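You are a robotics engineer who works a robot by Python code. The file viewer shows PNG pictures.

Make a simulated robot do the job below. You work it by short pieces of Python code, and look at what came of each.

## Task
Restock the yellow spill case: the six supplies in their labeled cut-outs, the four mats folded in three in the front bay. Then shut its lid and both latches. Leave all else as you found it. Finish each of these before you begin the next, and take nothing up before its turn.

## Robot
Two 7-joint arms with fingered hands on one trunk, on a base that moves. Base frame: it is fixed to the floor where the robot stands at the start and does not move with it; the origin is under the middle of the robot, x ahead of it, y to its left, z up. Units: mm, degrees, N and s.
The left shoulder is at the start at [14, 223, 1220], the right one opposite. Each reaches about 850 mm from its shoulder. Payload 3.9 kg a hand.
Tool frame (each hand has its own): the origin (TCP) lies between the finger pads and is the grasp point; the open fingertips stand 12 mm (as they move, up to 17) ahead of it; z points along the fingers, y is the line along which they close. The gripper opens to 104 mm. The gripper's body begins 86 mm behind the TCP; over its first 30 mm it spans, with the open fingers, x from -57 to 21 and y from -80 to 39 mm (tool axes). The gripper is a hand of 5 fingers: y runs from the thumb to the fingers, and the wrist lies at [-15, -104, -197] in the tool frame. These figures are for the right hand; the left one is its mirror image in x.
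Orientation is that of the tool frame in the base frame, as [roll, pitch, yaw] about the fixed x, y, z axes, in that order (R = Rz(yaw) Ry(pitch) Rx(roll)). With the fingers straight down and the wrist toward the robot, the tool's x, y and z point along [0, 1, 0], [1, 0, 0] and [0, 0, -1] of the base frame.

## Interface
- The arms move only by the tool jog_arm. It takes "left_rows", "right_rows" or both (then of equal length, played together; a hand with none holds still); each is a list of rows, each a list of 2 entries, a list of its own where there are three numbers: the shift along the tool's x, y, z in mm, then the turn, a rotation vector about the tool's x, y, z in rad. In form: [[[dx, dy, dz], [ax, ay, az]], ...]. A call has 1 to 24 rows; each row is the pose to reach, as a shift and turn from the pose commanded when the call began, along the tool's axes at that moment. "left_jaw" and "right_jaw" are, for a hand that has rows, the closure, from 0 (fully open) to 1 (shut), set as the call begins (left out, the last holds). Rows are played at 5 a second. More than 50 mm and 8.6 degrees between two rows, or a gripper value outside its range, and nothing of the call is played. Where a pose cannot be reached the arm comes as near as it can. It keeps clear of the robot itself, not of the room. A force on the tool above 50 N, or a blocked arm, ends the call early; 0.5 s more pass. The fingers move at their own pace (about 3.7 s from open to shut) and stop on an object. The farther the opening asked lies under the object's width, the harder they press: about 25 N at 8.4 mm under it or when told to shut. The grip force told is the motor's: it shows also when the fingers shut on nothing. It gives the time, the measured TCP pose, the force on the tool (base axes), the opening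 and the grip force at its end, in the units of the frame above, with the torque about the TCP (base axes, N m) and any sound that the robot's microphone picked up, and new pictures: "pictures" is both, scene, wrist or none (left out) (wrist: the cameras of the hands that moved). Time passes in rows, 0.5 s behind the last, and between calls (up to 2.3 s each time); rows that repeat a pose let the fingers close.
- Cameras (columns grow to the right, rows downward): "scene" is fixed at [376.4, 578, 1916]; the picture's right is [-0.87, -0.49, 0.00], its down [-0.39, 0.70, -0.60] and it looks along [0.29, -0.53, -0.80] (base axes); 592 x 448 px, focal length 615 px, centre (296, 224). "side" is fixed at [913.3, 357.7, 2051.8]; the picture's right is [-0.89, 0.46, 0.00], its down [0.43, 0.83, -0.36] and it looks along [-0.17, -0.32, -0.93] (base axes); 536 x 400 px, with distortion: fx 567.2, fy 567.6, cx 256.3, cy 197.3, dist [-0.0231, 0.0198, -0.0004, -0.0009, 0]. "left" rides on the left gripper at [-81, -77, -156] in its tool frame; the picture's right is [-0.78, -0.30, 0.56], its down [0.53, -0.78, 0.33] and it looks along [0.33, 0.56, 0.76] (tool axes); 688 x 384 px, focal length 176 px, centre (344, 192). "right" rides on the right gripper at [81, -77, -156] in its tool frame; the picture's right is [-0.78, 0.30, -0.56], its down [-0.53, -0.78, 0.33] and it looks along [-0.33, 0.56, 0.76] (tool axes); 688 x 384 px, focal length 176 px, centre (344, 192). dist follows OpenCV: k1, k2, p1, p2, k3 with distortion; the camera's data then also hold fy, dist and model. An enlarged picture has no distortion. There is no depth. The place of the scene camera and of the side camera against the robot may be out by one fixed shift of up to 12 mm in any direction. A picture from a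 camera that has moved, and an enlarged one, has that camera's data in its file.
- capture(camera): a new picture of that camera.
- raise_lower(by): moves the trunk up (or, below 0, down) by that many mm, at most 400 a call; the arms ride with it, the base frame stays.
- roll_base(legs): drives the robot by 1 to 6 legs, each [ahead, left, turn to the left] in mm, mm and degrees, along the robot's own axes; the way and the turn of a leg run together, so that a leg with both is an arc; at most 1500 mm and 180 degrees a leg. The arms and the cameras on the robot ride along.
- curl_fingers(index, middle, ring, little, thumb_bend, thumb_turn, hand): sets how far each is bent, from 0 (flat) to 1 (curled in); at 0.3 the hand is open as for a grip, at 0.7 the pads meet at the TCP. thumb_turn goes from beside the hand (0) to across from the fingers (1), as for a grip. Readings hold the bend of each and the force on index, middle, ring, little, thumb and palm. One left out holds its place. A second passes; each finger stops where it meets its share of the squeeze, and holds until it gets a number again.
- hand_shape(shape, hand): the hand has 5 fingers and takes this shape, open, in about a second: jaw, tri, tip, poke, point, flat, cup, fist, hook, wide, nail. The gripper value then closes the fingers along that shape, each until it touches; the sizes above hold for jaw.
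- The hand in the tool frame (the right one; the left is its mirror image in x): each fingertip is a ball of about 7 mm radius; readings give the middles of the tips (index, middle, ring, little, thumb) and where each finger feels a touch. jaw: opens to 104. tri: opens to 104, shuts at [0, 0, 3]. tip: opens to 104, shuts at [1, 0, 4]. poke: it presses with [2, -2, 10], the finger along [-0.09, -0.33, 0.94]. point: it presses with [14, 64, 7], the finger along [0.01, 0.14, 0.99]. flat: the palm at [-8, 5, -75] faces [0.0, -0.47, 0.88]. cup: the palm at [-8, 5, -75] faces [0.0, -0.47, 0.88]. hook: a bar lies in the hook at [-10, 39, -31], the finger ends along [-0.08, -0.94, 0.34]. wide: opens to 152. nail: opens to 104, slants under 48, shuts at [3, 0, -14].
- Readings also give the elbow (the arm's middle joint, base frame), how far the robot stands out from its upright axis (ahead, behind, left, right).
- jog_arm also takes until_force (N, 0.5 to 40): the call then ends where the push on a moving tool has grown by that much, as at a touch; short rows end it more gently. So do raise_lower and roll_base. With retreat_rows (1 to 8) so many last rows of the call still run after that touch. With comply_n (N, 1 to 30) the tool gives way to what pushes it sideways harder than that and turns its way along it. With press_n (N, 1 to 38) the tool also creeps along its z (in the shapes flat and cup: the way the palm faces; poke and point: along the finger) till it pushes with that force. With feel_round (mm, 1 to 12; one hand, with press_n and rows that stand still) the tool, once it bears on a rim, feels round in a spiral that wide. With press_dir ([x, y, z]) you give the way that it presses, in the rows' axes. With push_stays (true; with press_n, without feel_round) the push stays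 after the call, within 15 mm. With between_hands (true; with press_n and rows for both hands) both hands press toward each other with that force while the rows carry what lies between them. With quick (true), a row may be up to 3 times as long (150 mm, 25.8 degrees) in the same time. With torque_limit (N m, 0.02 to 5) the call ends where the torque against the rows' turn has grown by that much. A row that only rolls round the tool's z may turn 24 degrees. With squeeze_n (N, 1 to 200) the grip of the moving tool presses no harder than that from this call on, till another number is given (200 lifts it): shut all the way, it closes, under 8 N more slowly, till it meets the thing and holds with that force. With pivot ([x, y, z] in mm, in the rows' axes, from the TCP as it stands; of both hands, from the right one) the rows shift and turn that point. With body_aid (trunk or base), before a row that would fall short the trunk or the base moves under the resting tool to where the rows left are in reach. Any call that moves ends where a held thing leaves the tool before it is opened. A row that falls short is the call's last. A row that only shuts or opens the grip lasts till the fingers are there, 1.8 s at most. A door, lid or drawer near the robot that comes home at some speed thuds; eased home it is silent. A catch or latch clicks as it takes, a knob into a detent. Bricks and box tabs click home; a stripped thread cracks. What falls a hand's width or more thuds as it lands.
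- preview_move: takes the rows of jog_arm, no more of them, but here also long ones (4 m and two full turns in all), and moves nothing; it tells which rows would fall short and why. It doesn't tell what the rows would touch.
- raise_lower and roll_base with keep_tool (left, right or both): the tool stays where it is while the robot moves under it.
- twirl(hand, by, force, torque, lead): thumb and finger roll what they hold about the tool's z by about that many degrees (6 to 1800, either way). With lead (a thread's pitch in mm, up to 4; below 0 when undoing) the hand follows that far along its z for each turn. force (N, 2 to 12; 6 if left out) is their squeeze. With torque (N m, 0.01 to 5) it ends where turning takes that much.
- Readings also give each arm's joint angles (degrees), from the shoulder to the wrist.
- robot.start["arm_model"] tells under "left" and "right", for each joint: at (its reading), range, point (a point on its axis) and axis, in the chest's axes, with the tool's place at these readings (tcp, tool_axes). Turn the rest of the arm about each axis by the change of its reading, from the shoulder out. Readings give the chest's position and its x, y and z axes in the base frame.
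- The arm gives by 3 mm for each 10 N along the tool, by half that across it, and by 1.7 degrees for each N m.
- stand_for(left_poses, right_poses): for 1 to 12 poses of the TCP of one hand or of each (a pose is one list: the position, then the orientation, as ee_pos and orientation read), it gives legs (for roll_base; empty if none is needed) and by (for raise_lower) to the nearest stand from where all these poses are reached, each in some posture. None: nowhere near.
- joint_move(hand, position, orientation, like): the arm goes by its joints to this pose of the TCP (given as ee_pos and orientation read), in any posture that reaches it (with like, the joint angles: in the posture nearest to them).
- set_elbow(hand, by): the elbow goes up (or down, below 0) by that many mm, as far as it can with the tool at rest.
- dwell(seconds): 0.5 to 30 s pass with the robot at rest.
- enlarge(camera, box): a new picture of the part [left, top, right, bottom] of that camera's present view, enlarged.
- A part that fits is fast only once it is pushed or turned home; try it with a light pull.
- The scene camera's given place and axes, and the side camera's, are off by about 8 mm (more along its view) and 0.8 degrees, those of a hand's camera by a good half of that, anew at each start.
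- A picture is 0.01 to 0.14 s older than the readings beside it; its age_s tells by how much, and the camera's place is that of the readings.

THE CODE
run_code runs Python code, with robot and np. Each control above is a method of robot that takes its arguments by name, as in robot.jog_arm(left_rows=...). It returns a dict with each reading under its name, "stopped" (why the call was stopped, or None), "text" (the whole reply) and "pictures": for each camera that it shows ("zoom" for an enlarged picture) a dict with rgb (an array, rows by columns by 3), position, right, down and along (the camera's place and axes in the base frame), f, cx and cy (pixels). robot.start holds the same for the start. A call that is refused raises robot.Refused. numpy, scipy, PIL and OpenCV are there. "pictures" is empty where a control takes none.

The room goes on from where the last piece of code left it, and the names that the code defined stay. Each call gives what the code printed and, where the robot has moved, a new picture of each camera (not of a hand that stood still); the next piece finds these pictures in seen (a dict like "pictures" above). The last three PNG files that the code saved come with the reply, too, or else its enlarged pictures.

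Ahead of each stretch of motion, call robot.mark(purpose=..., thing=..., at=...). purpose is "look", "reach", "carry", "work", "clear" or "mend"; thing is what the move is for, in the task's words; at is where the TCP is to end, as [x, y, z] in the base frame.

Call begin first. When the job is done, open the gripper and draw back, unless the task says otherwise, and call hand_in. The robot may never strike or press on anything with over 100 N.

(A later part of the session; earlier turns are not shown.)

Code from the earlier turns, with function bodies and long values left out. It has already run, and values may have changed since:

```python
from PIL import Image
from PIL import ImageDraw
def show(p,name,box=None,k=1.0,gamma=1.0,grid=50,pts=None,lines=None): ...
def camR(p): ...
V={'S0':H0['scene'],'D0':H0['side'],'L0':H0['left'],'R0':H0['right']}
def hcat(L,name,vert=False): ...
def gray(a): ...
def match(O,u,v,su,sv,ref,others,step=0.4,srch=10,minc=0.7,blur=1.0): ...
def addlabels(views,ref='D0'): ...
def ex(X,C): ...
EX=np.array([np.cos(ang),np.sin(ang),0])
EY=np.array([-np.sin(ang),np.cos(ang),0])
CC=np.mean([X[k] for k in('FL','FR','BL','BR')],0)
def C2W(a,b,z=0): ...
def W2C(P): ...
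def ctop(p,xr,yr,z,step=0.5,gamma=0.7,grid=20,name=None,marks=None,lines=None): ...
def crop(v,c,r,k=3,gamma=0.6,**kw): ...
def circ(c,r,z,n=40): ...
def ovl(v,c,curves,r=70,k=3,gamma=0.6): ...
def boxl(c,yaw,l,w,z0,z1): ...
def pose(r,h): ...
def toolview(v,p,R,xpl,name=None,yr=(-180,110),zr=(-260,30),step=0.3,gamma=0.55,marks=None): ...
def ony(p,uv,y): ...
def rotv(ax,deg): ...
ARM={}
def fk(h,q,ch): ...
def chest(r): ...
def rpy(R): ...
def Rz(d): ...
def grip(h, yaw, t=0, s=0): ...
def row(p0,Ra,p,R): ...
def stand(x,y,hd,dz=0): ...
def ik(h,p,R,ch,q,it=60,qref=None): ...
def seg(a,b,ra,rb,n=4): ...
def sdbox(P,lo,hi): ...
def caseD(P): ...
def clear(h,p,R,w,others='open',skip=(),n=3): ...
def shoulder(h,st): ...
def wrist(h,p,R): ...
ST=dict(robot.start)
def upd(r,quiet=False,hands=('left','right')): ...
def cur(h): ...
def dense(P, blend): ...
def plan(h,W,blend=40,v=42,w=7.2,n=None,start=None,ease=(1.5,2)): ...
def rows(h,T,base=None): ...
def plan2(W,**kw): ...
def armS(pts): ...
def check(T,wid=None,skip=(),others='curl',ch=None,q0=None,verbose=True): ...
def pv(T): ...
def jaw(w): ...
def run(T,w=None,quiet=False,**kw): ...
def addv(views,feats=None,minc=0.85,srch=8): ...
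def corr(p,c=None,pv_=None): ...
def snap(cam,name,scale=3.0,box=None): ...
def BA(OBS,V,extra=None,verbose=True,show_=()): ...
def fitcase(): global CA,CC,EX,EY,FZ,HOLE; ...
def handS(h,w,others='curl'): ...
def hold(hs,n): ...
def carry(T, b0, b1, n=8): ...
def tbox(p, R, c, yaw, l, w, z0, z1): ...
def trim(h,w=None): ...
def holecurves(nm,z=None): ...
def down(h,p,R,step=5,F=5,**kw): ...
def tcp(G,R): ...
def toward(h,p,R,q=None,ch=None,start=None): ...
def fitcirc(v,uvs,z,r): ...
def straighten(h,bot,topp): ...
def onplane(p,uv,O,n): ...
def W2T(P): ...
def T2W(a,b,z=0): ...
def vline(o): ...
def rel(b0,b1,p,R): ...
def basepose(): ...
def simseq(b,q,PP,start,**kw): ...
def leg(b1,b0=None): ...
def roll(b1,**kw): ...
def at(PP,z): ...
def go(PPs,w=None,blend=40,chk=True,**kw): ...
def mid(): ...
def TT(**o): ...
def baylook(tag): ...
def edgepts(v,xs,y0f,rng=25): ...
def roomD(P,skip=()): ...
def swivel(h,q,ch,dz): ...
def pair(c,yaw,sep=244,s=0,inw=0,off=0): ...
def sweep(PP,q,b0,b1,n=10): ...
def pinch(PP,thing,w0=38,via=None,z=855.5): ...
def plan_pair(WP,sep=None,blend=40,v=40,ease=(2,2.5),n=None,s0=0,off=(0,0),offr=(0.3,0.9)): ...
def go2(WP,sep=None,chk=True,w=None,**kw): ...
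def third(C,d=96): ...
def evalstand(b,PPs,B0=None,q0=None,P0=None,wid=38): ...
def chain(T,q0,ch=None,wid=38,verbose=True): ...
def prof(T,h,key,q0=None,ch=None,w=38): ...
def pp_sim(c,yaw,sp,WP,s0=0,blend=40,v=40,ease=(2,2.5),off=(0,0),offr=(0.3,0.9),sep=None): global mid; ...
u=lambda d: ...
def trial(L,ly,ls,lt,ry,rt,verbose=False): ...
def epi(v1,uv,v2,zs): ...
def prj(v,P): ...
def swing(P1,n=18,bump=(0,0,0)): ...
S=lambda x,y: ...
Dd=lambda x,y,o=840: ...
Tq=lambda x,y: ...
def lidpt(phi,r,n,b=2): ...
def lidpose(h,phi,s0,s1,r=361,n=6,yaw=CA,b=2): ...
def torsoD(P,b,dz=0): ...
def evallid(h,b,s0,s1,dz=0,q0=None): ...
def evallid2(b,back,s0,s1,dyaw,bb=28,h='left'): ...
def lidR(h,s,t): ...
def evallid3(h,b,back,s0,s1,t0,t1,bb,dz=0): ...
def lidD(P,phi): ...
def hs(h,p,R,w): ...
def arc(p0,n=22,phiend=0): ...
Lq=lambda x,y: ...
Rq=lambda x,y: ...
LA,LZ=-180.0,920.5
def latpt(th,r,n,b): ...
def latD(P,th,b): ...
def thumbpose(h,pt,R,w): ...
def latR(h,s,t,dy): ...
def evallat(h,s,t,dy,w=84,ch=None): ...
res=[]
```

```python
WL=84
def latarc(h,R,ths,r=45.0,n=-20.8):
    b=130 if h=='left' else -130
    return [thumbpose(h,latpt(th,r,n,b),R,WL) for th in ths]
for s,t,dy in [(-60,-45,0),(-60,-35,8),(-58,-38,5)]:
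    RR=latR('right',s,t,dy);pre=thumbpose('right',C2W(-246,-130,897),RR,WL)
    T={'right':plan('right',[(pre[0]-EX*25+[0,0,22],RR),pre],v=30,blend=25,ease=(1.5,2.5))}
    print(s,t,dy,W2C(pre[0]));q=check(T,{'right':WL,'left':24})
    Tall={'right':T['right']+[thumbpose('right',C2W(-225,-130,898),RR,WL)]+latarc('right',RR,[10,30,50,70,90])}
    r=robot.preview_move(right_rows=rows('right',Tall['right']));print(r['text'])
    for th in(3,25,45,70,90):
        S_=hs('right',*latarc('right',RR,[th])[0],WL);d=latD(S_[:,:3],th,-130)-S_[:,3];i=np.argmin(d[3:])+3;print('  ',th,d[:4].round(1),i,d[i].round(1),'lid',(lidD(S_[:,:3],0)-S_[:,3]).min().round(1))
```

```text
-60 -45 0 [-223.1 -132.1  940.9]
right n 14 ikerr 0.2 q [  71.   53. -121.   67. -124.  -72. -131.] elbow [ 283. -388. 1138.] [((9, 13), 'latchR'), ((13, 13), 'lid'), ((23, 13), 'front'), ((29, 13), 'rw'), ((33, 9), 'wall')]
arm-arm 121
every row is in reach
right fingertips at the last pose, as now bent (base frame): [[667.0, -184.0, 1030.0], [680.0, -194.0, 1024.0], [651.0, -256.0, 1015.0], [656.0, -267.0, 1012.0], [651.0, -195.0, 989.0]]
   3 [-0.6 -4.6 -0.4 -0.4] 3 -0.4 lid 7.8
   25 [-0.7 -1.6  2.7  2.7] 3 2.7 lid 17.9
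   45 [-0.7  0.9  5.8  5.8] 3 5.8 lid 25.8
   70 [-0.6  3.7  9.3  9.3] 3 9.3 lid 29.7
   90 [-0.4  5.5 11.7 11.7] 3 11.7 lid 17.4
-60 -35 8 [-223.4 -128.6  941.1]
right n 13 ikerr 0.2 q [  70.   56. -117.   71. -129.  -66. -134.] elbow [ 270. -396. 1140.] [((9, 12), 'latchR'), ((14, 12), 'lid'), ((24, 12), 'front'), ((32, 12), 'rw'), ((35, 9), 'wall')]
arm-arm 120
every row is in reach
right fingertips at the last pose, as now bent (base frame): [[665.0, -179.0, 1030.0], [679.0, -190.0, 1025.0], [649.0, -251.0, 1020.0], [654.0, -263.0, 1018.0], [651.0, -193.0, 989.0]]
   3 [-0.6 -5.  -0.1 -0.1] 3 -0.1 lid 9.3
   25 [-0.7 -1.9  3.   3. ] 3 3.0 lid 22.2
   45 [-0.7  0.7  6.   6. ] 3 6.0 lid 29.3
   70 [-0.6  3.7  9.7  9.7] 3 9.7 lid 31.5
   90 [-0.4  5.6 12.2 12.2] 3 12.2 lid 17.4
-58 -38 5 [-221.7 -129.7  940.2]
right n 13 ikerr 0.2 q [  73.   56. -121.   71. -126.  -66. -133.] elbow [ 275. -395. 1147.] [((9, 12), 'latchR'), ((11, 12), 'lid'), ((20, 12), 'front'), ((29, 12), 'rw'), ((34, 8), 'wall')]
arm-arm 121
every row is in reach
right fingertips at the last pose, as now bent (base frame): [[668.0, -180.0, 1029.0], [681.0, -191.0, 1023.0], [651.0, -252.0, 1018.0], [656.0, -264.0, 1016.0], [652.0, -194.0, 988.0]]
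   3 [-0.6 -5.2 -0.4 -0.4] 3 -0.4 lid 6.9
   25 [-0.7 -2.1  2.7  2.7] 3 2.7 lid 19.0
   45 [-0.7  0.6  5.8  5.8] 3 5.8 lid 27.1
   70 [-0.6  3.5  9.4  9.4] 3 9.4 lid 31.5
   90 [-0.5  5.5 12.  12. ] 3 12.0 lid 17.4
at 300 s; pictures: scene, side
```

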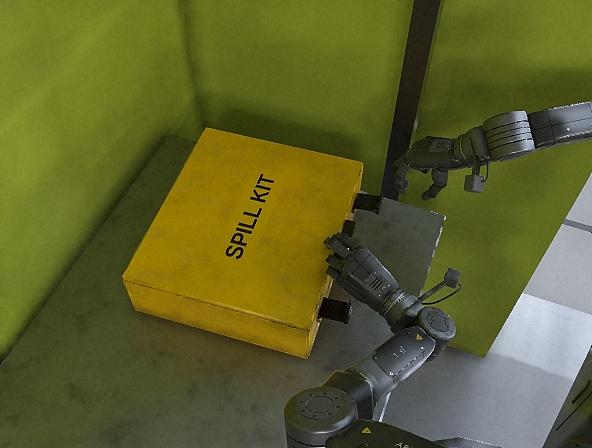

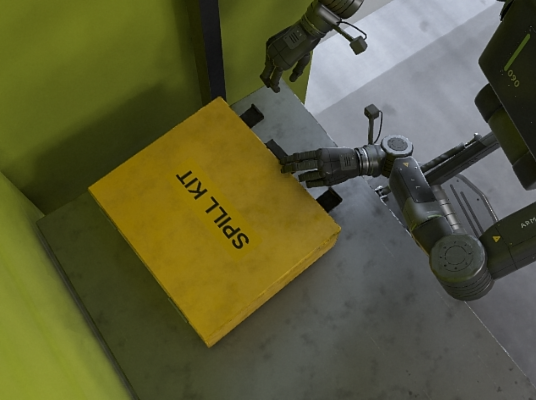

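```python
RR=latR('right',-60,-38,5);pre=thumbpose('right',C2W(-247,-130,896),RR,WL)
robot.mark(purpose='reach',thing='right latch',at=pre[0].tolist())
T={'right':plan('right',[(pre[0]-EX*25+[0,0,22],RR),pre],v=30,blend=25,ease=(1.5,2.5))}
r=run(T,{'right':WL})
p,R=cur('right');print([W2C(p+R@np.array(t_)).round(1).tolist() for t_ in ST['right_fingertips']])
snap('left','Lc5');snap('right','Rc5')
hcat([show(V['Lc5'],None,[1250,350,2064,950],1.1,gamma=0.6),show(V['Rc5'],None,[550,400,1300,1000],1.1,gamma=0.6)],'a')
```

```text
t 303.5 stopped: None
  right [615.3, -202.4, 939.8] [114.3, -17.8, 141.2] F [-0.2, 4.5, -0.6] w 85.7 g 0.1 ff [0.0, 0.0, 0.0, 0.0, 0.0, 0.0] q [72.3, 55.1, -121.9, 70.5, -124.7, -68.9, -135.2] el [277.0, -392.0, 1146.0]
   * right joints allow a turn about the tool's z of : [100.0, -70.0]
[[-203.5, -117.8, 983.2], [-191.7, -130.7, 978.0], [-247.5, -185.9, 947.6], [-245.4, -198.6, 946.7], [-246.9, -129.9, 895.0]]
at 304 s; pictures: scene, right, side, a.png
```

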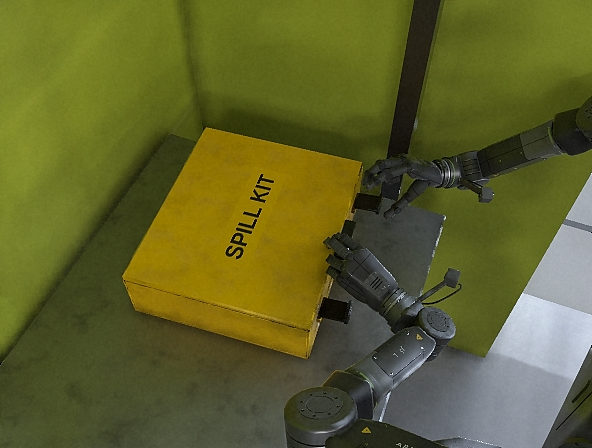

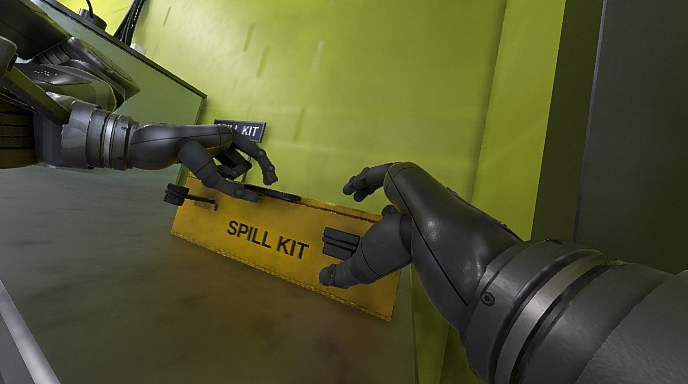

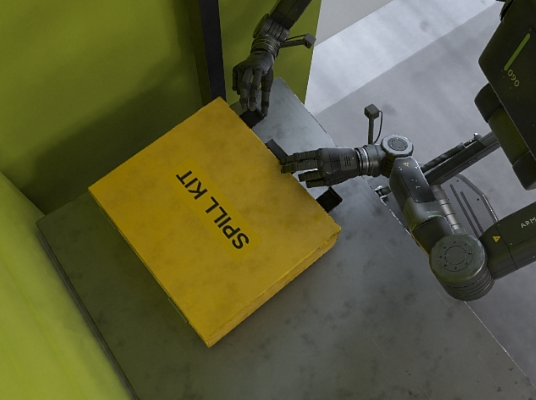

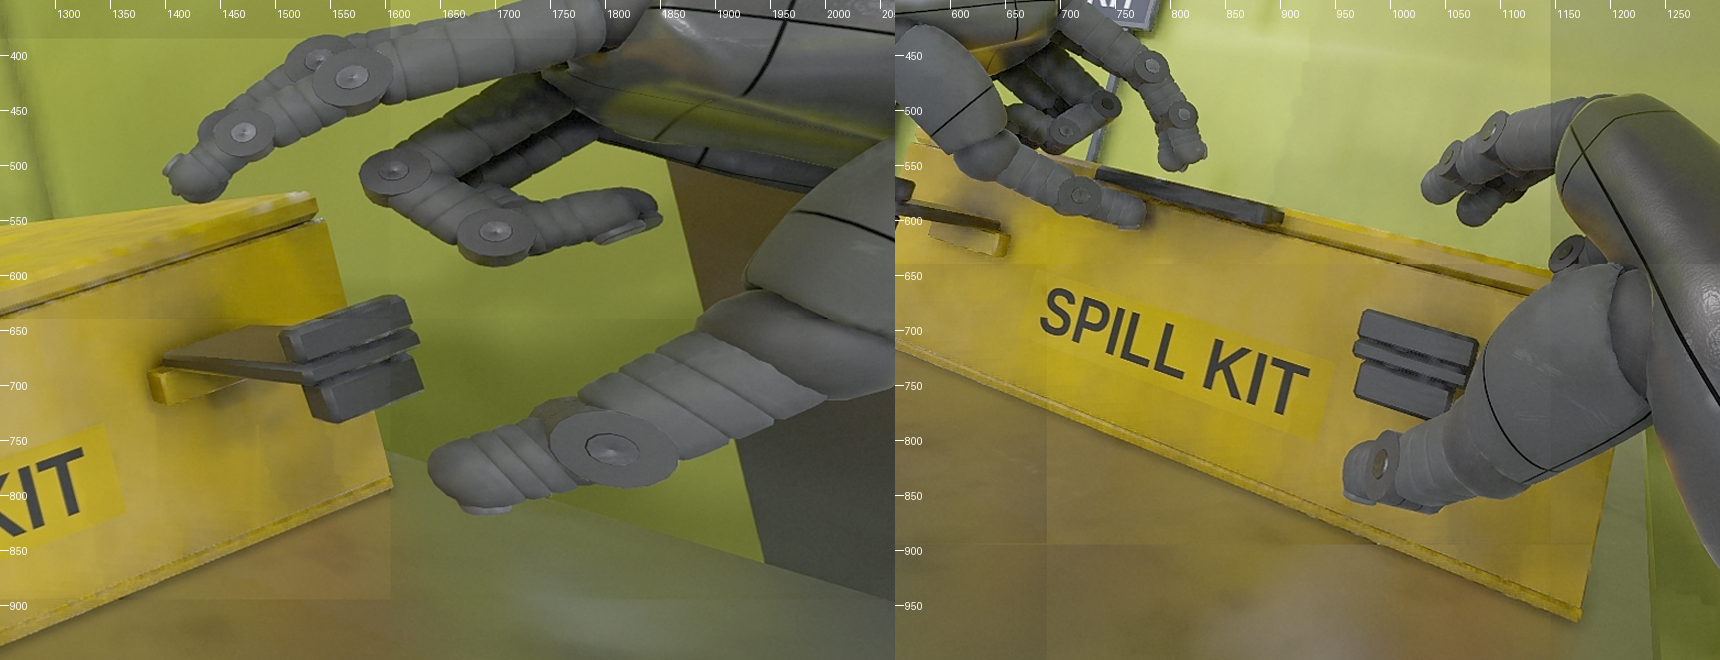

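```python
p,R=cur('left');print([W2C(p+R@np.array(t_)).round(1).tolist() for t_ in ST['left_fingertips']])
robot.mark(purpose='work',thing='lid of the spill case',at=(p+[0,0,-6]).tolist())
r=run({'left':[(p+[0,0,-d],R) for d in (3,6,8,10,12)]},until_force=5)
p,R=cur('left');print([W2C(p+R@np.array(t_)).round(1).tolist() for t_ in ST['left_fingertips']])
```

```text
[[-171.7, 17.9, 979.5], [-163.4, 32.4, 972.4], [-210.4, 79.7, 974.9], [-210.4, 93.6, 972.8], [-191.5, 26.1, 944.6]]
t 305.1 stopped: stopped in row 5 (left hand): the force on the tool changed by as much as was asked; the commanded pose now lies on the row's line, as far along as the tool got
  left [623.5, -39.3, 955.8] [119.8, 19.0, 72.4] F [-1.3, -0.9, 1.2] w 25.2 g 0.0 ff [0.0, 2.8, 0.0, 0.0, 0.0, 0.0] q [66.2, 7.5, -112.8, 95.6, -35.0, -92.9, 130.2] el [473.0, 319.0, 1077.0]
   * left joints allow a turn about the tool's z of : [150.0, -110.0]
[[-171.6, 18.4, 973.2], [-163.9, 31.6, 968.4], [-210.3, 80.2, 968.3], [-210.3, 94.1, 966.2], [-191.3, 26.6, 938.2]]
at 305 s; pictures: scene, left, side
```

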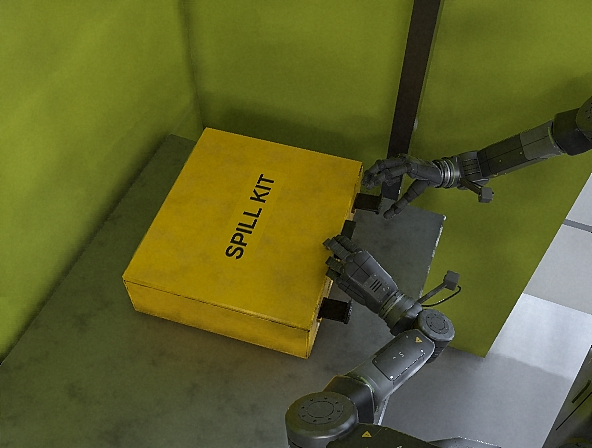

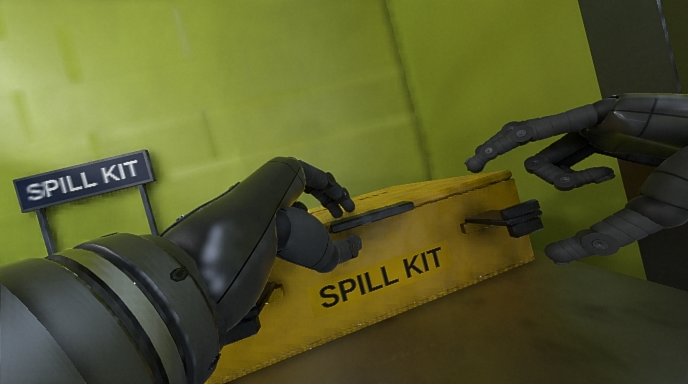

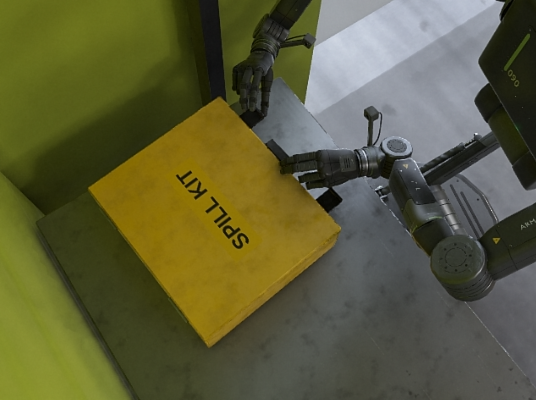

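```python
robot.mark(purpose='work',thing='right latch',at=latarc('right',RR,[90])[0][0].tolist())
T={'right':[thumbpose('right',C2W(a,-130,z),RR,WL) for a,z in [(-239,896),(-229,897),(-225.5,902)]]+latarc('right',RR,[12,23,35,47,58,66,70])}
check(T,{'right':WL,'left':24})
r=run(T)
p,R=cur('right');print([W2C(p+R@np.array(t_)).round(1).tolist() for t_ in ST['right_fingertips']],ST['left_contact_force'])
snap('left','Lc6');snap('right','Rc6')
hcat([show(V['Lc6'],None,[1250,300,1850,800],1.4,gamma=0.6),show(V['Rc6'],None,[750,600,1300,1100],1.4,gamma=0.6)],'a')
```

```text
right n 10 ikerr 0.1 q [  81.   56. -122.   74. -126.  -62. -130.] elbow [ 281. -398. 1174.] [((-11, 5), 'latchR'), ((8, 2), 'lid'), ((14, 2), 'front'), ((16, 2), 'rw'), ((19, 9), 'post')]
arm-arm 123
t 307.5 stopped: None
  right [645.8, -196.5, 1000.2] [114.4, -17.8, 141.1] F [-1.0, 4.2, -0.9] w 87.1 g 0.2 ff [0.0, 0.0, 0.1, 0.0, 0.5, 0.1] q [80.1, 56.8, -120.1, 74.6, -126.7, -61.5, -130.0] el [278.0, -398.0, 1174.0]
   * right joints allow a turn about the tool's z of : [60.0, -80.0]
[[-172.4, -118.5, 1043.5], [-160.6, -131.4, 1038.4], [-216.5, -186.5, 1008.1], [-214.4, -199.3, 1007.2], [-214.6, -130.5, 954.5]] [-0.3, -1.4, 2.4]
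at 308 s; pictures: scene, right, side, a.png
```

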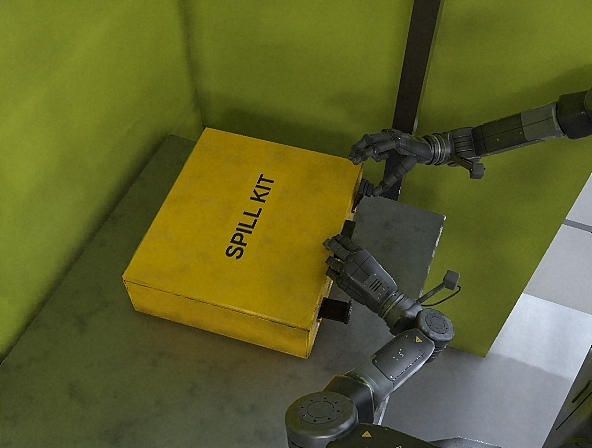

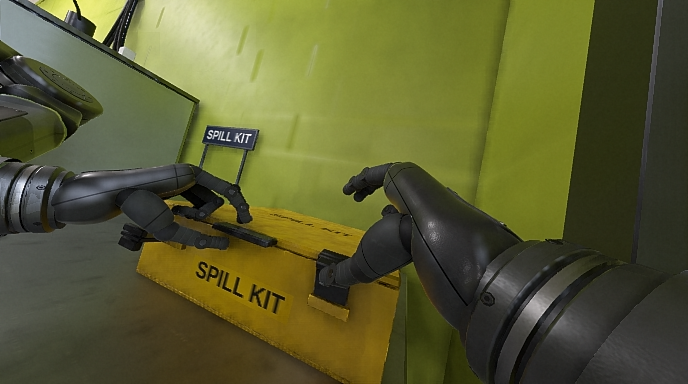

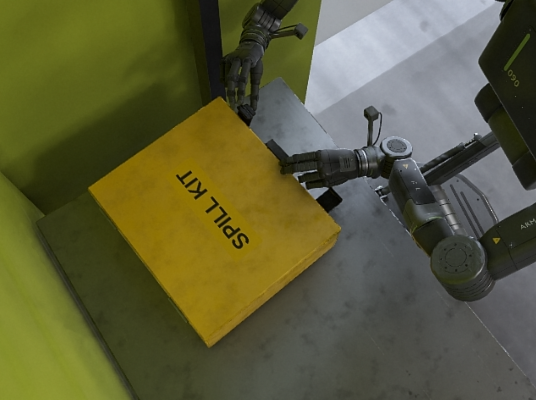

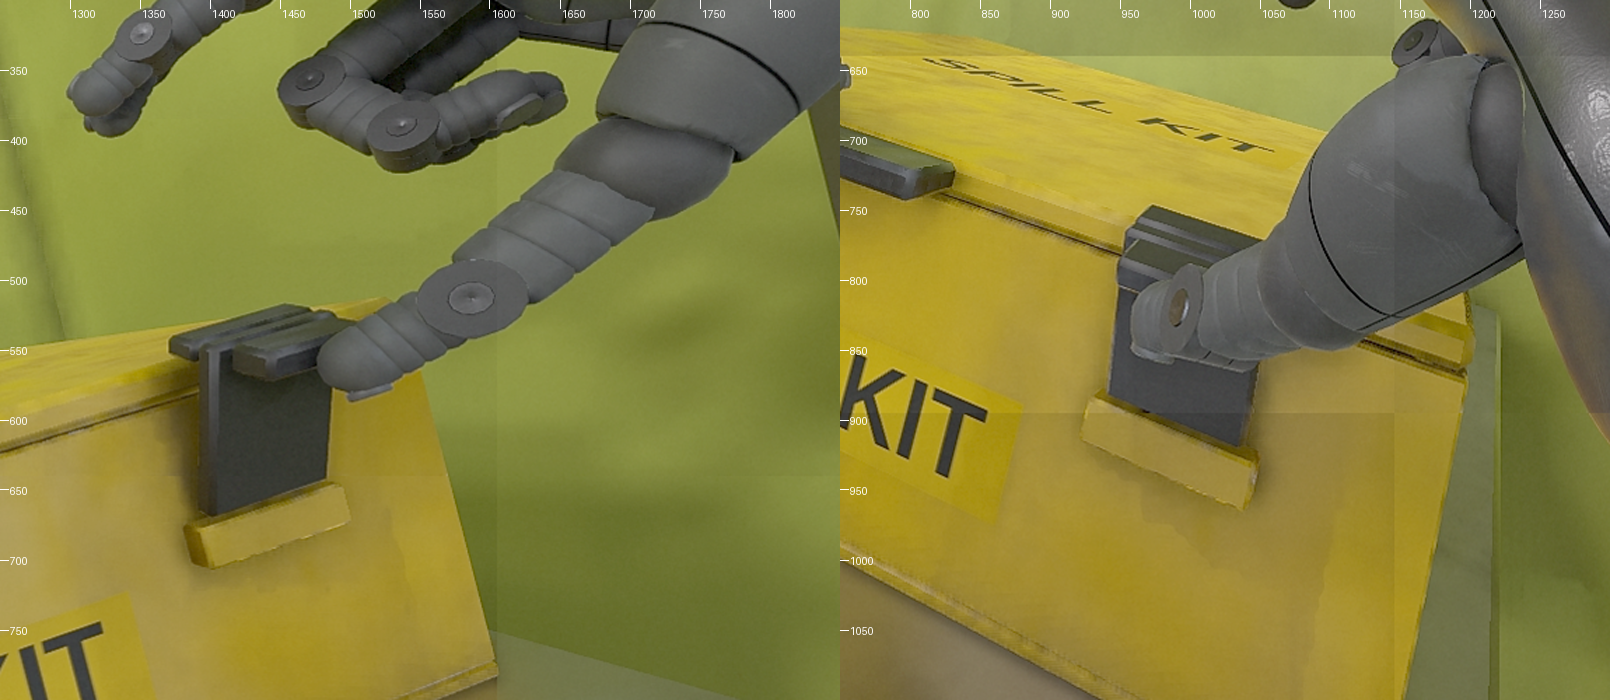

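```python
for RRx in [RR,latR('right',-60,-30,3)]:
    Tf={'right':latarc('right',RRx,[76,82,88,94,100],r=46.5)}
    q=np.array(ST['right_joint angles'],float)
    for p,R in Tf['right']: q,e,pts=ik('right',p,R,chest(ST),q)
    S_=np.vstack([hs('right',p,R,WL),armS(pts)]);d=roomD(S_[:,:3])['post']-S_[:,3];i=np.argmin(d);print(S_[i],d[i],W2T(S_[i,:3]),q.round())
c=corr(V['Rc5'])
for v,uv in [('Ro13',None)]: pass
P=[T2W(a,b,900) if True else 0 for a,b in [(50,-115),(160,-115)]];print(P)
I=Image.fromarray(seen['scene']['rgb']).resize((1184,896));d=ImageDraw.Draw(I);V['tmp']=dict(seen['scene'],name='tmp',st=dict(ST))
snap('scene','Sp',2.0)
I=show(V['Sp'],None,gamma=0.7);d=ImageDraw.Draw(I)
for a,b in [(50,-115),(160,-115),(50,-170),(160,-170)]:
    d.line([tuple(prj('Sp',T2W(a,b,z))) for z in (700,1300)],fill='red' if b==-115 else 'cyan')
I.save('a.png')
```

```text
[ 536.7 -371.3  996.6   45. ] 11.41845176642115 [ 35.9 -60.4 996.6] [  82.   54. -120.   71. -126.  -60. -127.]
[ 510.9 -350.  1005.6   45. ] 42.36946768278764 [  12.9  -35.9 1005.6] [  81.   59. -116.   82. -119.  -49. -142.]
[array([ 557.7, -423.7,  900. ]), array([ 666.8, -409.7,  900. ])]
at 308 s; pictures: a.png
```

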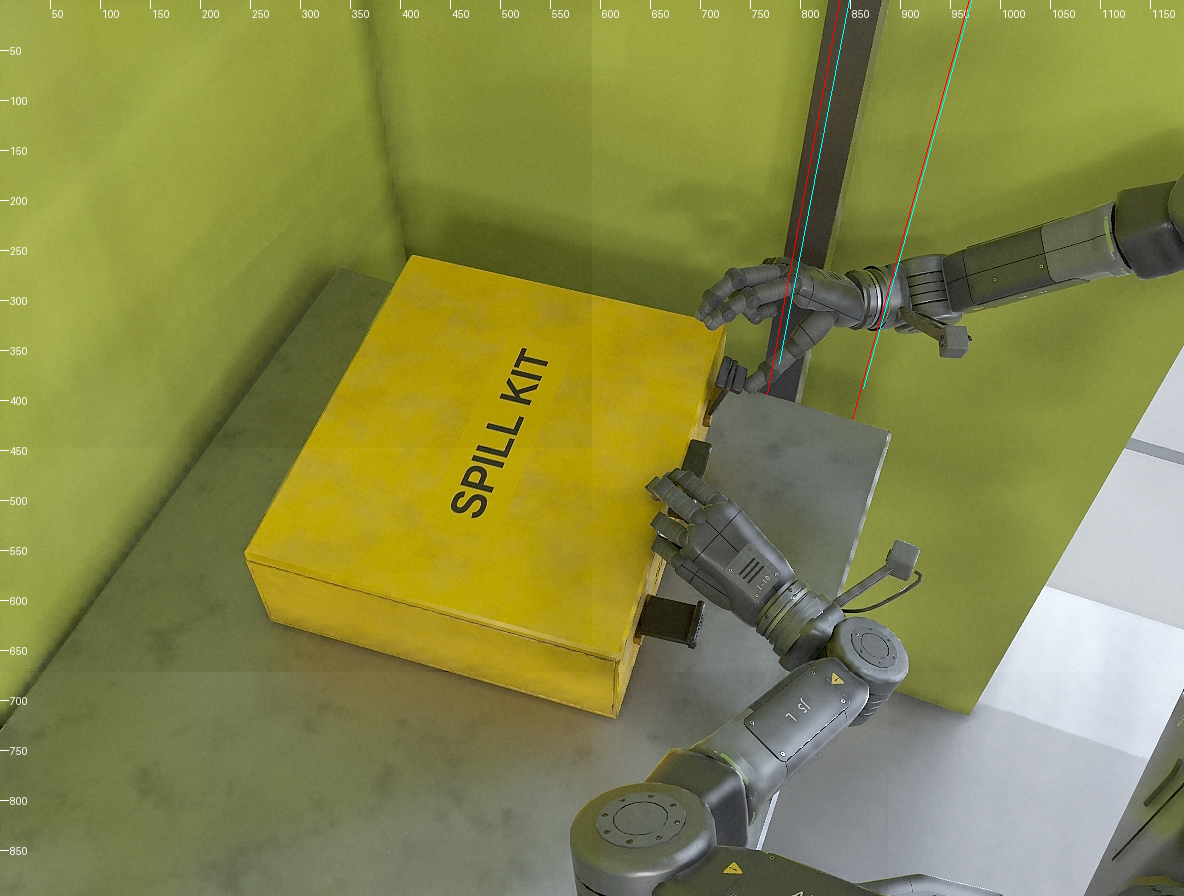

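```python
Tf={'right':latarc('right',RR,[75,80,85,89,93,97,100],r=47)}
r=run(Tf,until_force=8)
p,R=cur('right');print([W2C(p+R@np.array(t_)).round(1).tolist() for t_ in ST['right_fingertips']],ST['left_contact_force'])
snap('left','Lc7');snap('right','Rc7')
hcat([show(V['Lc7'],None,[1250,400,1650,750],2.0,gamma=0.6),show(V['Rc7'],None,[750,600,1300,1100],1.4,gamma=0.6)],'a')
```

```text
t 309.5 stopped: None
  right [665.7, -192.2, 1013.5] [115.0, -18.3, 141.5] F [-8.0, 2.0, -1.6] w 85.0 g 0.0 ff [0.0, 0.0, 0.0, 0.1, 7.9, 0.0] q [81.8, 54.2, -119.6, 71.5, -127.4, -60.1, -126.2] el [291.0, -390.0, 1178.0]
   * right joints allow a turn about the tool's z of : [60.0, -90.0]
   * heard : click
[[-151.6, -118.3, 1056.6], [-139.8, -131.1, 1051.2], [-195.5, -186.7, 1021.6], [-193.2, -199.5, 1020.8], [-201.2, -129.0, 966.6]] [-0.1, -0.7, 2.4]
at 309 s; pictures: scene, right, side, a.png
```

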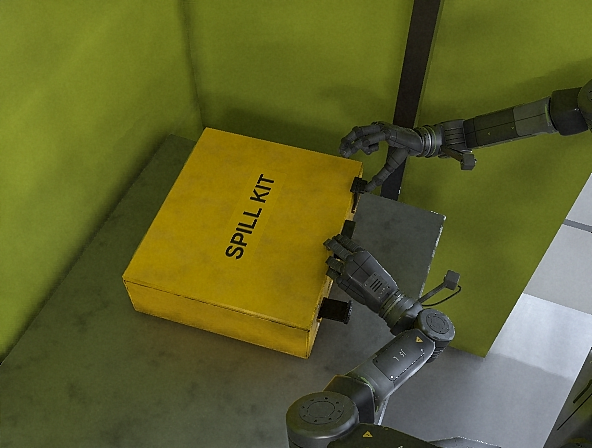

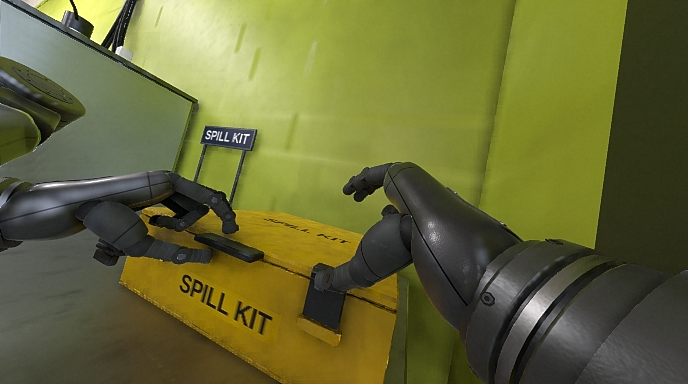

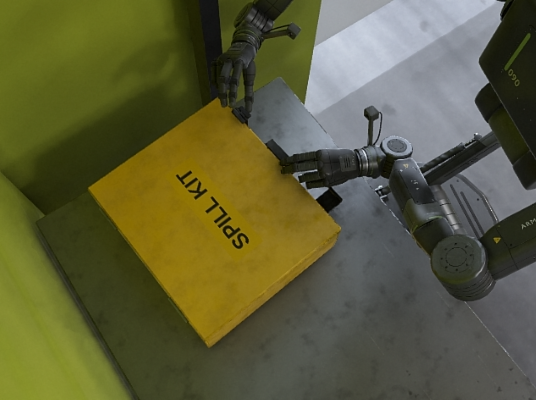

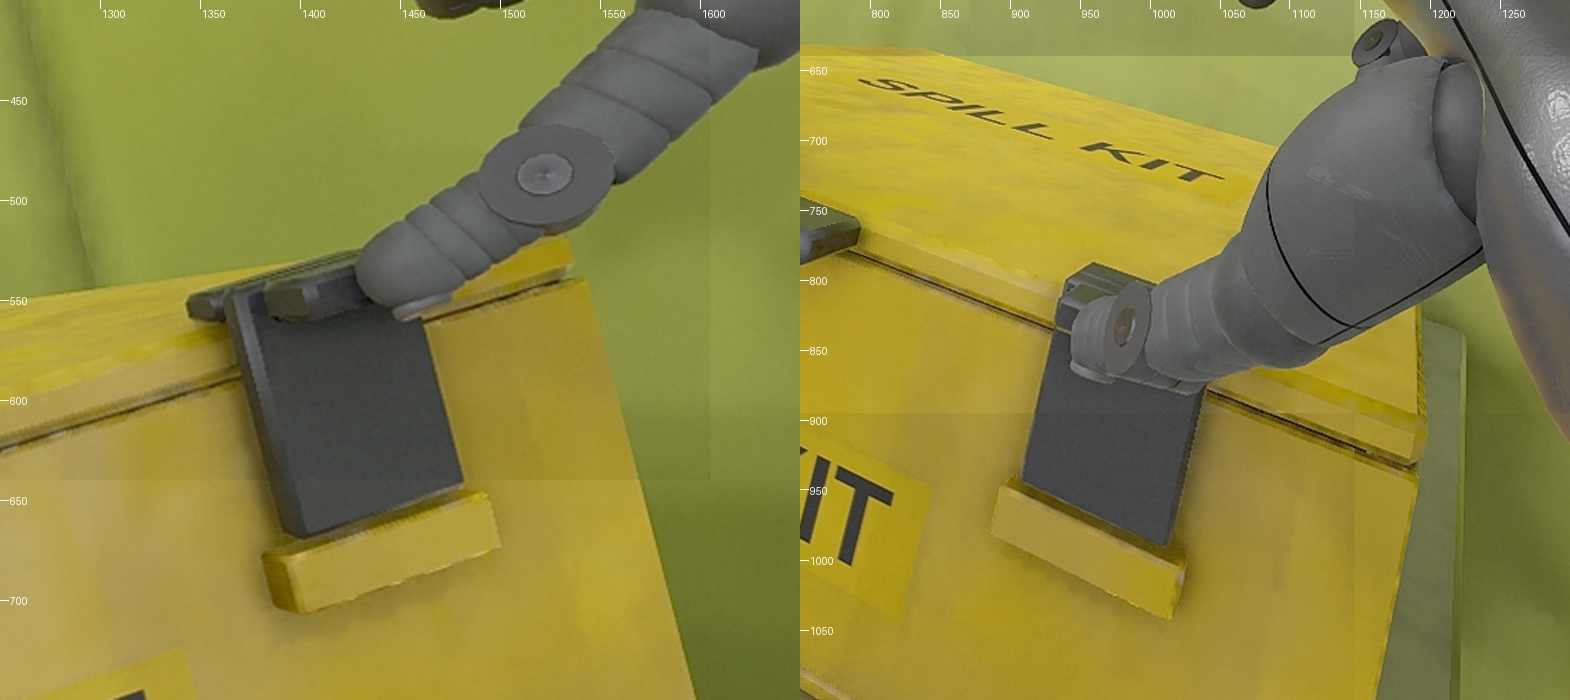

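```python
RL=latR('left',-58,-36,-3);preL=thumbpose('left',C2W(-247,130,896),RL,WL)
p,R=cur('left');pr,Rr=cur('right')
W={'left':[(p-EX*20+[0,0,7],R),(p-EX*58+EY*20+[0,0,8],R),(preL[0]-EX*20+[0,0,8],RL),preL],'right':[(pr-EX*30+[0,0,4],Rr),(pr-EX*85+EY*15+[0,0,35],Rr)]}
T=plan2(W,v=22,blend=15,ease=(2,2.5))
q=check(T,{'left':60,'right':WL});r=pv(T)
for w_ in(25,55,84): print(w_,[round(min((lidD(hs('left',p_,R_,w_)[:,:3],0)-hs('left',p_,R_,w_)[:,3]).min(),(latD(hs('left',p_,R_,w_)[:,:3],3,130)-hs('left',p_,R_,w_)[:,3]).min())) for p_,R_ in T['left']])
T2={'left':[thumbpose('left',C2W(a,130,z),RL,WL) for a,z in [(-239,896),(-229,897),(-225.5,902)]]+latarc('left',RL,[12,23,35,47,58,66,70,80,90,100]),'right':[T['right'][-1]]}
check(T2,{'left':WL,'right':WL},q0=q)
```

```text
left n 10 ikerr 0.1 q [  66.   21. -125.  112.  -48. -101.  134.] elbow [ 465.  393. 1078.] [((1, 9), 'latchL'), ((9, 0), 'lid'), ((17, 9), 'front'), ((34, 9), 'lw'), ((57, 9), 'table')]
right n 10 ikerr 0.1 q [  88.   71. -122.   94. -132.  -54. -130.] elbow [ 204. -432. 1203.] [((11, 0), 'post'), ((16, 0), 'lid'), ((23, 0), 'front'), ((24, 0), 'latchR'), ((32, 6), 'wall')]
arm-arm 138
preview: ['every row is in reach']
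25 [-1, 4, 7, 20, 27, 22, 14, 9, -2, -6]
55 [10, 16, 18, 22, 27, 23, 21, 17, 5, 1]
84 [10, 21, 27, 29, 27, 23, 22, 22, 15, 11]
left n 13 ikerr 0.2 q [  76.   27. -120.  117.  -40.  -93.  133.] elbow [ 479.  425. 1137.] [((-11, 5), 'latchL'), ((6, 0), 'lid'), ((15, 2), 'front'), ((17, 2), 'lw'), ((47, 0), 'table')]
right n 1 ikerr 0.0 q [  88.   71. -122.   94. -132.  -54. -130.] elbow [ 204. -432. 1203.] [((34, 0), 'wall'), ((73, 0), 'post'), ((74, 0), 'latchR'), ((104, 0), 'lid'), ((110, 0), 'front')]
arm-arm 224
at 309 s; pictures: scene, side
```

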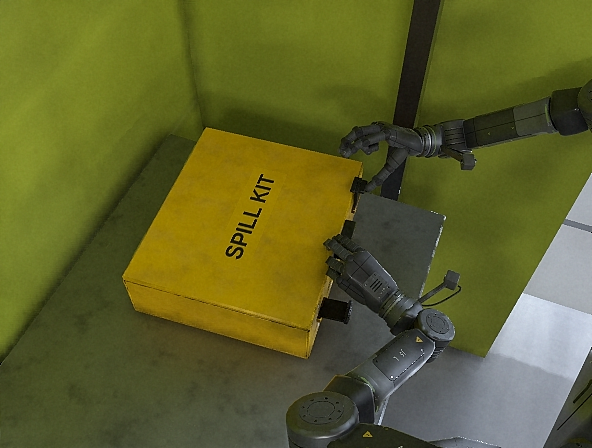

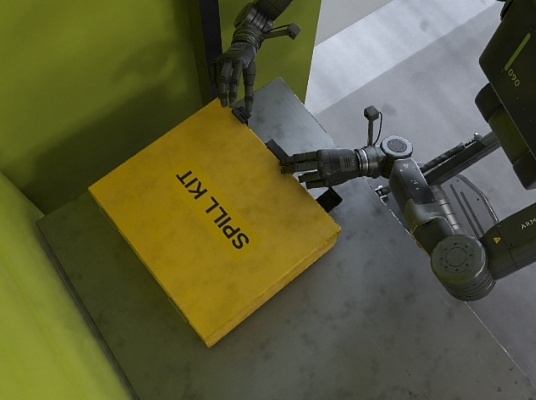

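```python
import inspect
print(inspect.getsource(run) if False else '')
print({h:len(T[h]) for h in T}, preL, WL)
for h in ('left','right'):
    print(h, cur(h))
print(pv(T))
```

```text
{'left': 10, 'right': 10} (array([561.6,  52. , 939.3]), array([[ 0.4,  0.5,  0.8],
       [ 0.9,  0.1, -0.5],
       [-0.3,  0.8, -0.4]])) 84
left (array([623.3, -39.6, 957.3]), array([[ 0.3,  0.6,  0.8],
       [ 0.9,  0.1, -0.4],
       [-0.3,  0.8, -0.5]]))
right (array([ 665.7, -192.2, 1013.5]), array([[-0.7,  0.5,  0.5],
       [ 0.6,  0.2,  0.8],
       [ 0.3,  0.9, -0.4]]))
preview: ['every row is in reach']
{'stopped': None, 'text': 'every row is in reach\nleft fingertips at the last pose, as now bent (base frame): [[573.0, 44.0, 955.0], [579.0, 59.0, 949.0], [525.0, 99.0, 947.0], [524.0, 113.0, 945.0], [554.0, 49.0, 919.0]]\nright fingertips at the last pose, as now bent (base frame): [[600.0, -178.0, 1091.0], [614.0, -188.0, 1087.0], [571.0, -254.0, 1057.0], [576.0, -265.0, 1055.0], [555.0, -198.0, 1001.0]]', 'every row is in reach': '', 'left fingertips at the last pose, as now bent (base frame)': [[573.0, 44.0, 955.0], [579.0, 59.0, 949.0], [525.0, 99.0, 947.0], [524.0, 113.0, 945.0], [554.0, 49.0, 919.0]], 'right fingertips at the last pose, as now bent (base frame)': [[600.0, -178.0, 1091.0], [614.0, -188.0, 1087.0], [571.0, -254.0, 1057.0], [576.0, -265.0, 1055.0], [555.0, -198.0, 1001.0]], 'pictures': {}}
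at 309 s; pictures: scene, side
```

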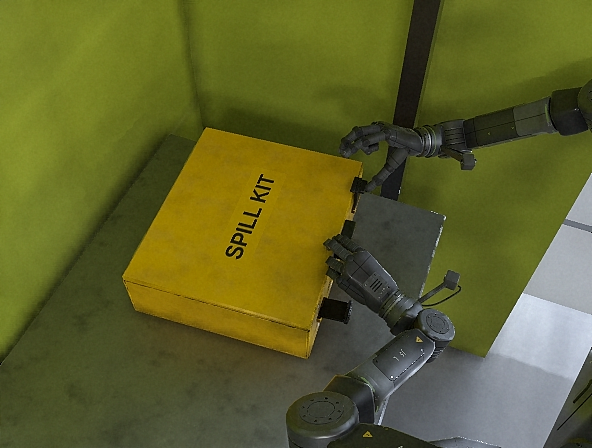

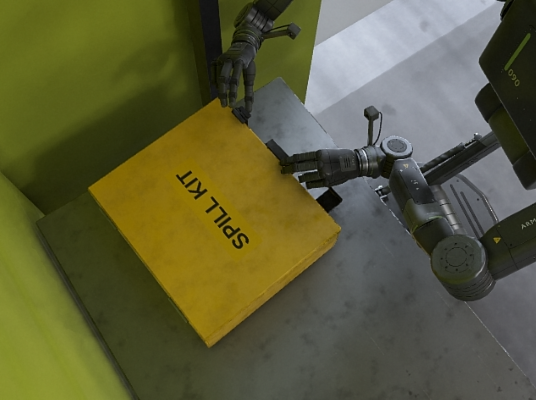

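```python
robot.mark(purpose='reach',thing='left latch',at=preL[0].tolist())
r=run(T,{'left':WL})
for h in ('left','right'):
    print(h, cur(h))
```

```text
t 311.9 stopped: None
  left [562.1, 52.8, 937.2] [117.2, 18.5, 67.4] F [-1.6, -0.5, -2.4] w 84.2 g 0.2 ff [0.0, 0.0, 0.0, 0.0, 0.1, 0.0] q [55.9, 25.5, -113.3, 111.9, -55.4, -92.0, 127.4] el [436.0, 424.0, 1041.0]
  right [581.9, -193.6, 1048.2] [114.4, -17.9, 141.4] F [-0.3, 4.6, -0.6] w 83.9 g 0.0 ff [0.0, 0.0, 0.1, 0.0, 0.1, 0.1] q [88.4, 70.8, -122.5, 94.1, -130.6, -54.4, -131.5] el [207.0, -428.0, 1205.0]
   * left joints allow a turn about the tool's z of : [220.0, -130.0]
   * right joints allow a turn about the tool's z of : [50.0, -80.0]
left (array([562.1,  52.8, 937.2]), array([[ 0.4,  0.5,  0.8],
       [ 0.9,  0.1, -0.5],
       [-0.3,  0.8, -0.4]]))
right (array([ 581.9, -193.6, 1048.2]), array([[-0.7,  0.5,  0.5],
       [ 0.6,  0.1,  0.8],
       [ 0.3,  0.9, -0.4]]))
at 312 s; pictures: scene, right, left, side
```

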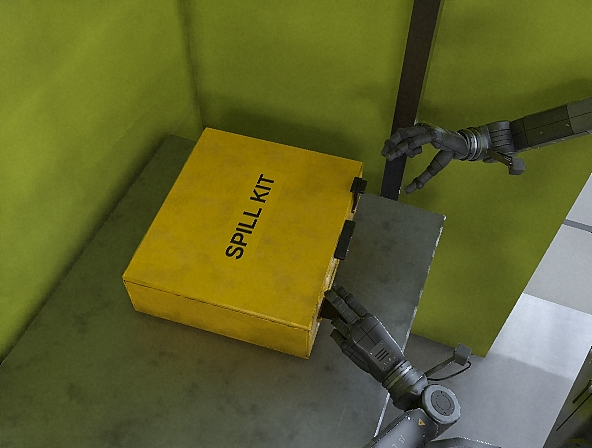

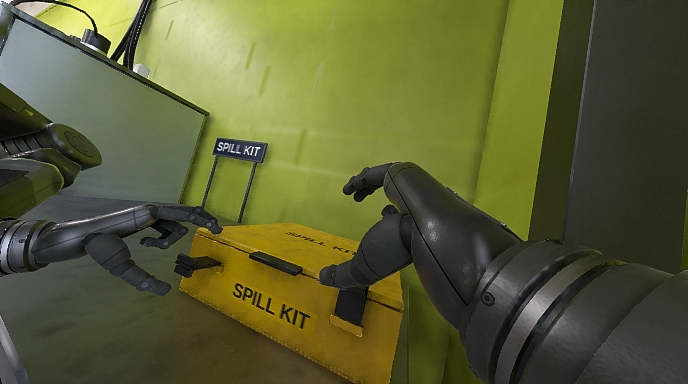

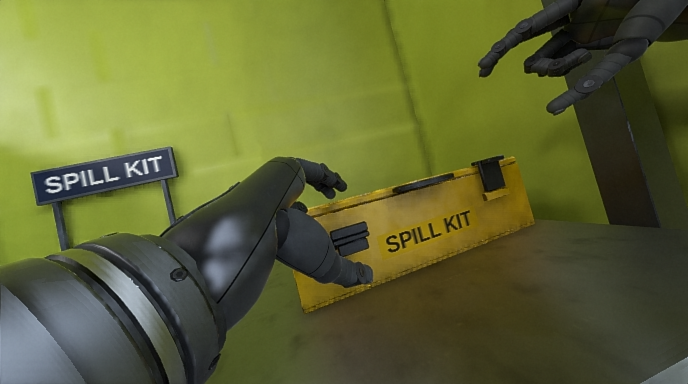

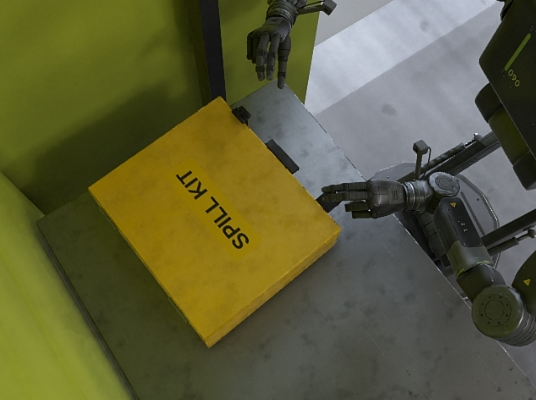

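```python
T1={'left':[thumbpose('left',C2W(a,130,z),RL,WL) for a,z in [(-239,896),(-229,897),(-225.5,902)]]+latarc('left',RL,[12,23,35,47,58,66,70])}
print(pv(T1)['text'])
print([k for k in r.keys()])
for k in r:
    if 'tip' in k.lower(): print(k, r[k])
z=robot.enlarge(camera='left',box=[270,160,430,320])
z=robot.enlarge(camera='right',box=[130,200,260,320])
```

```text
preview: ['every row is in reach']
every row is in reach
left fingertips at the last pose, as now bent (base frame): [[618.0, 53.0, 1042.0], [625.0, 68.0, 1036.0], [556.0, 105.0, 1009.0], [554.0, 119.0, 1007.0], [569.0, 52.0, 955.0]]
['stopped', 'text', 'time', 'left_ee_pos', 'left_orientation', 'left_contact_force', 'left_wrist_torque', 'left_width', 'left_grip_force', 'left_shape', 'left_bend', 'left_finger forces', 'left_fingertips', 'left_joint angles', 'left_elbow', 'right_ee_pos', 'right_orientation', 'right_contact_force', 'right_wrist_torque', 'right_width', 'right_grip_force', 'right_shape', 'right_bend', 'right_finger forces', 'right_fingertips', 'right_joint angles', 'right_elbow', "left joints allow a turn about the tool's z of", "right joints allow a turn about the tool's z of", 'trunk travel left (down, up)', 'robot x, y, heading', 'stands out', 'chest position', 'chest axes', 'pictures']
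left_fingertips [[-9.2, 48.6, 4.6], [8.9, 49.0, 4.5], [25.1, -6.3, -55.0], [37.2, -8.0, -61.9], [-0.8, -49.6, 3.2]]
right_fingertips [[9.7, 48.2, 3.6], [-8.5, 49.0, 4.4], [-25.1, -7.4, -55.8], [-36.1, -7.6, -62.7], [-0.5, -50.0, 2.8]]
at 312 s; pictures: scene, side, 2633_zoom.png, 2634_zoom.png
```

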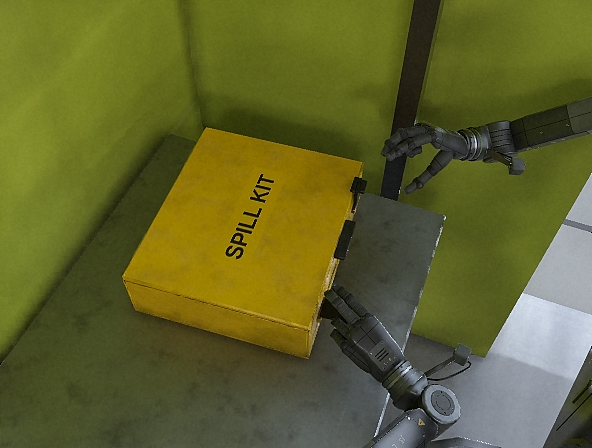

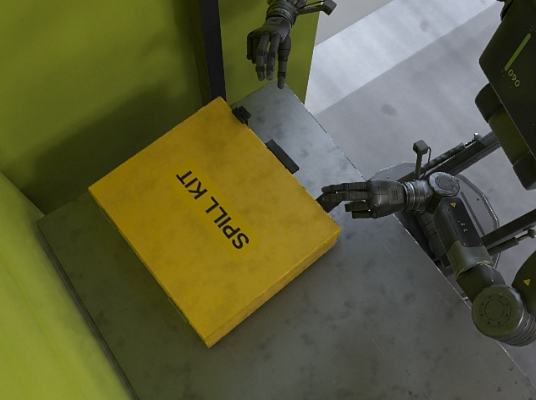

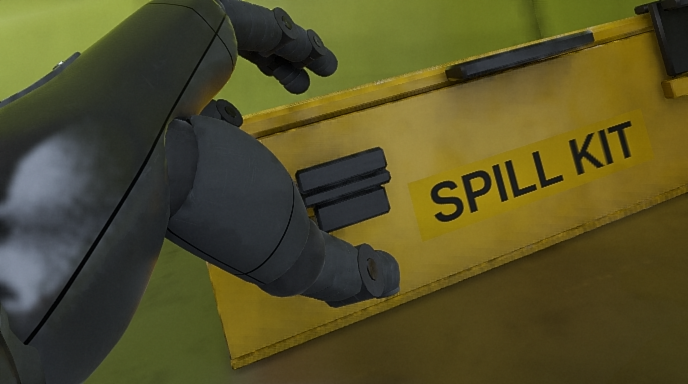

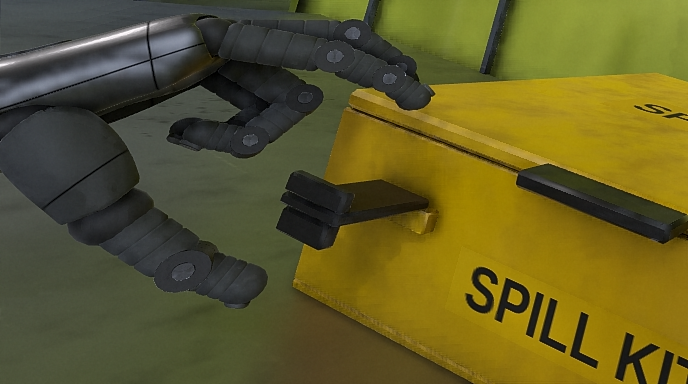

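```python
robot.mark(purpose='work',thing='left latch',at=latarc('left',RL,[100],r=47)[-1][0].tolist())
r=run(T1)
p,R=cur('left')
print('thumb',W2C(p+R@np.array(r['left_fingertips'][4])))
z=robot.enlarge(camera='left',box=[270,160,430,320])
z=robot.enlarge(camera='right',box=[130,180,260,300])
```

```text
t 314.3 stopped: None
  left [592.1, 58.3, 999.0] [116.7, 18.1, 67.7] F [-2.6, -0.8, -2.3] w 86.8 g 0.1 ff [0.0, 0.0, 0.0, 0.0, 0.4, 0.0] q [63.0, 28.9, -108.9, 118.2, -48.3, -89.1, 123.1] el [453.0, 440.0, 1077.0]
   * left joints allow a turn about the tool's z of : [150.0, -130.0]
thumb [-215.7  129.4  954.9]
at 314 s; pictures: scene, left, side, 2637_zoom.png, 2638_zoom.png
```

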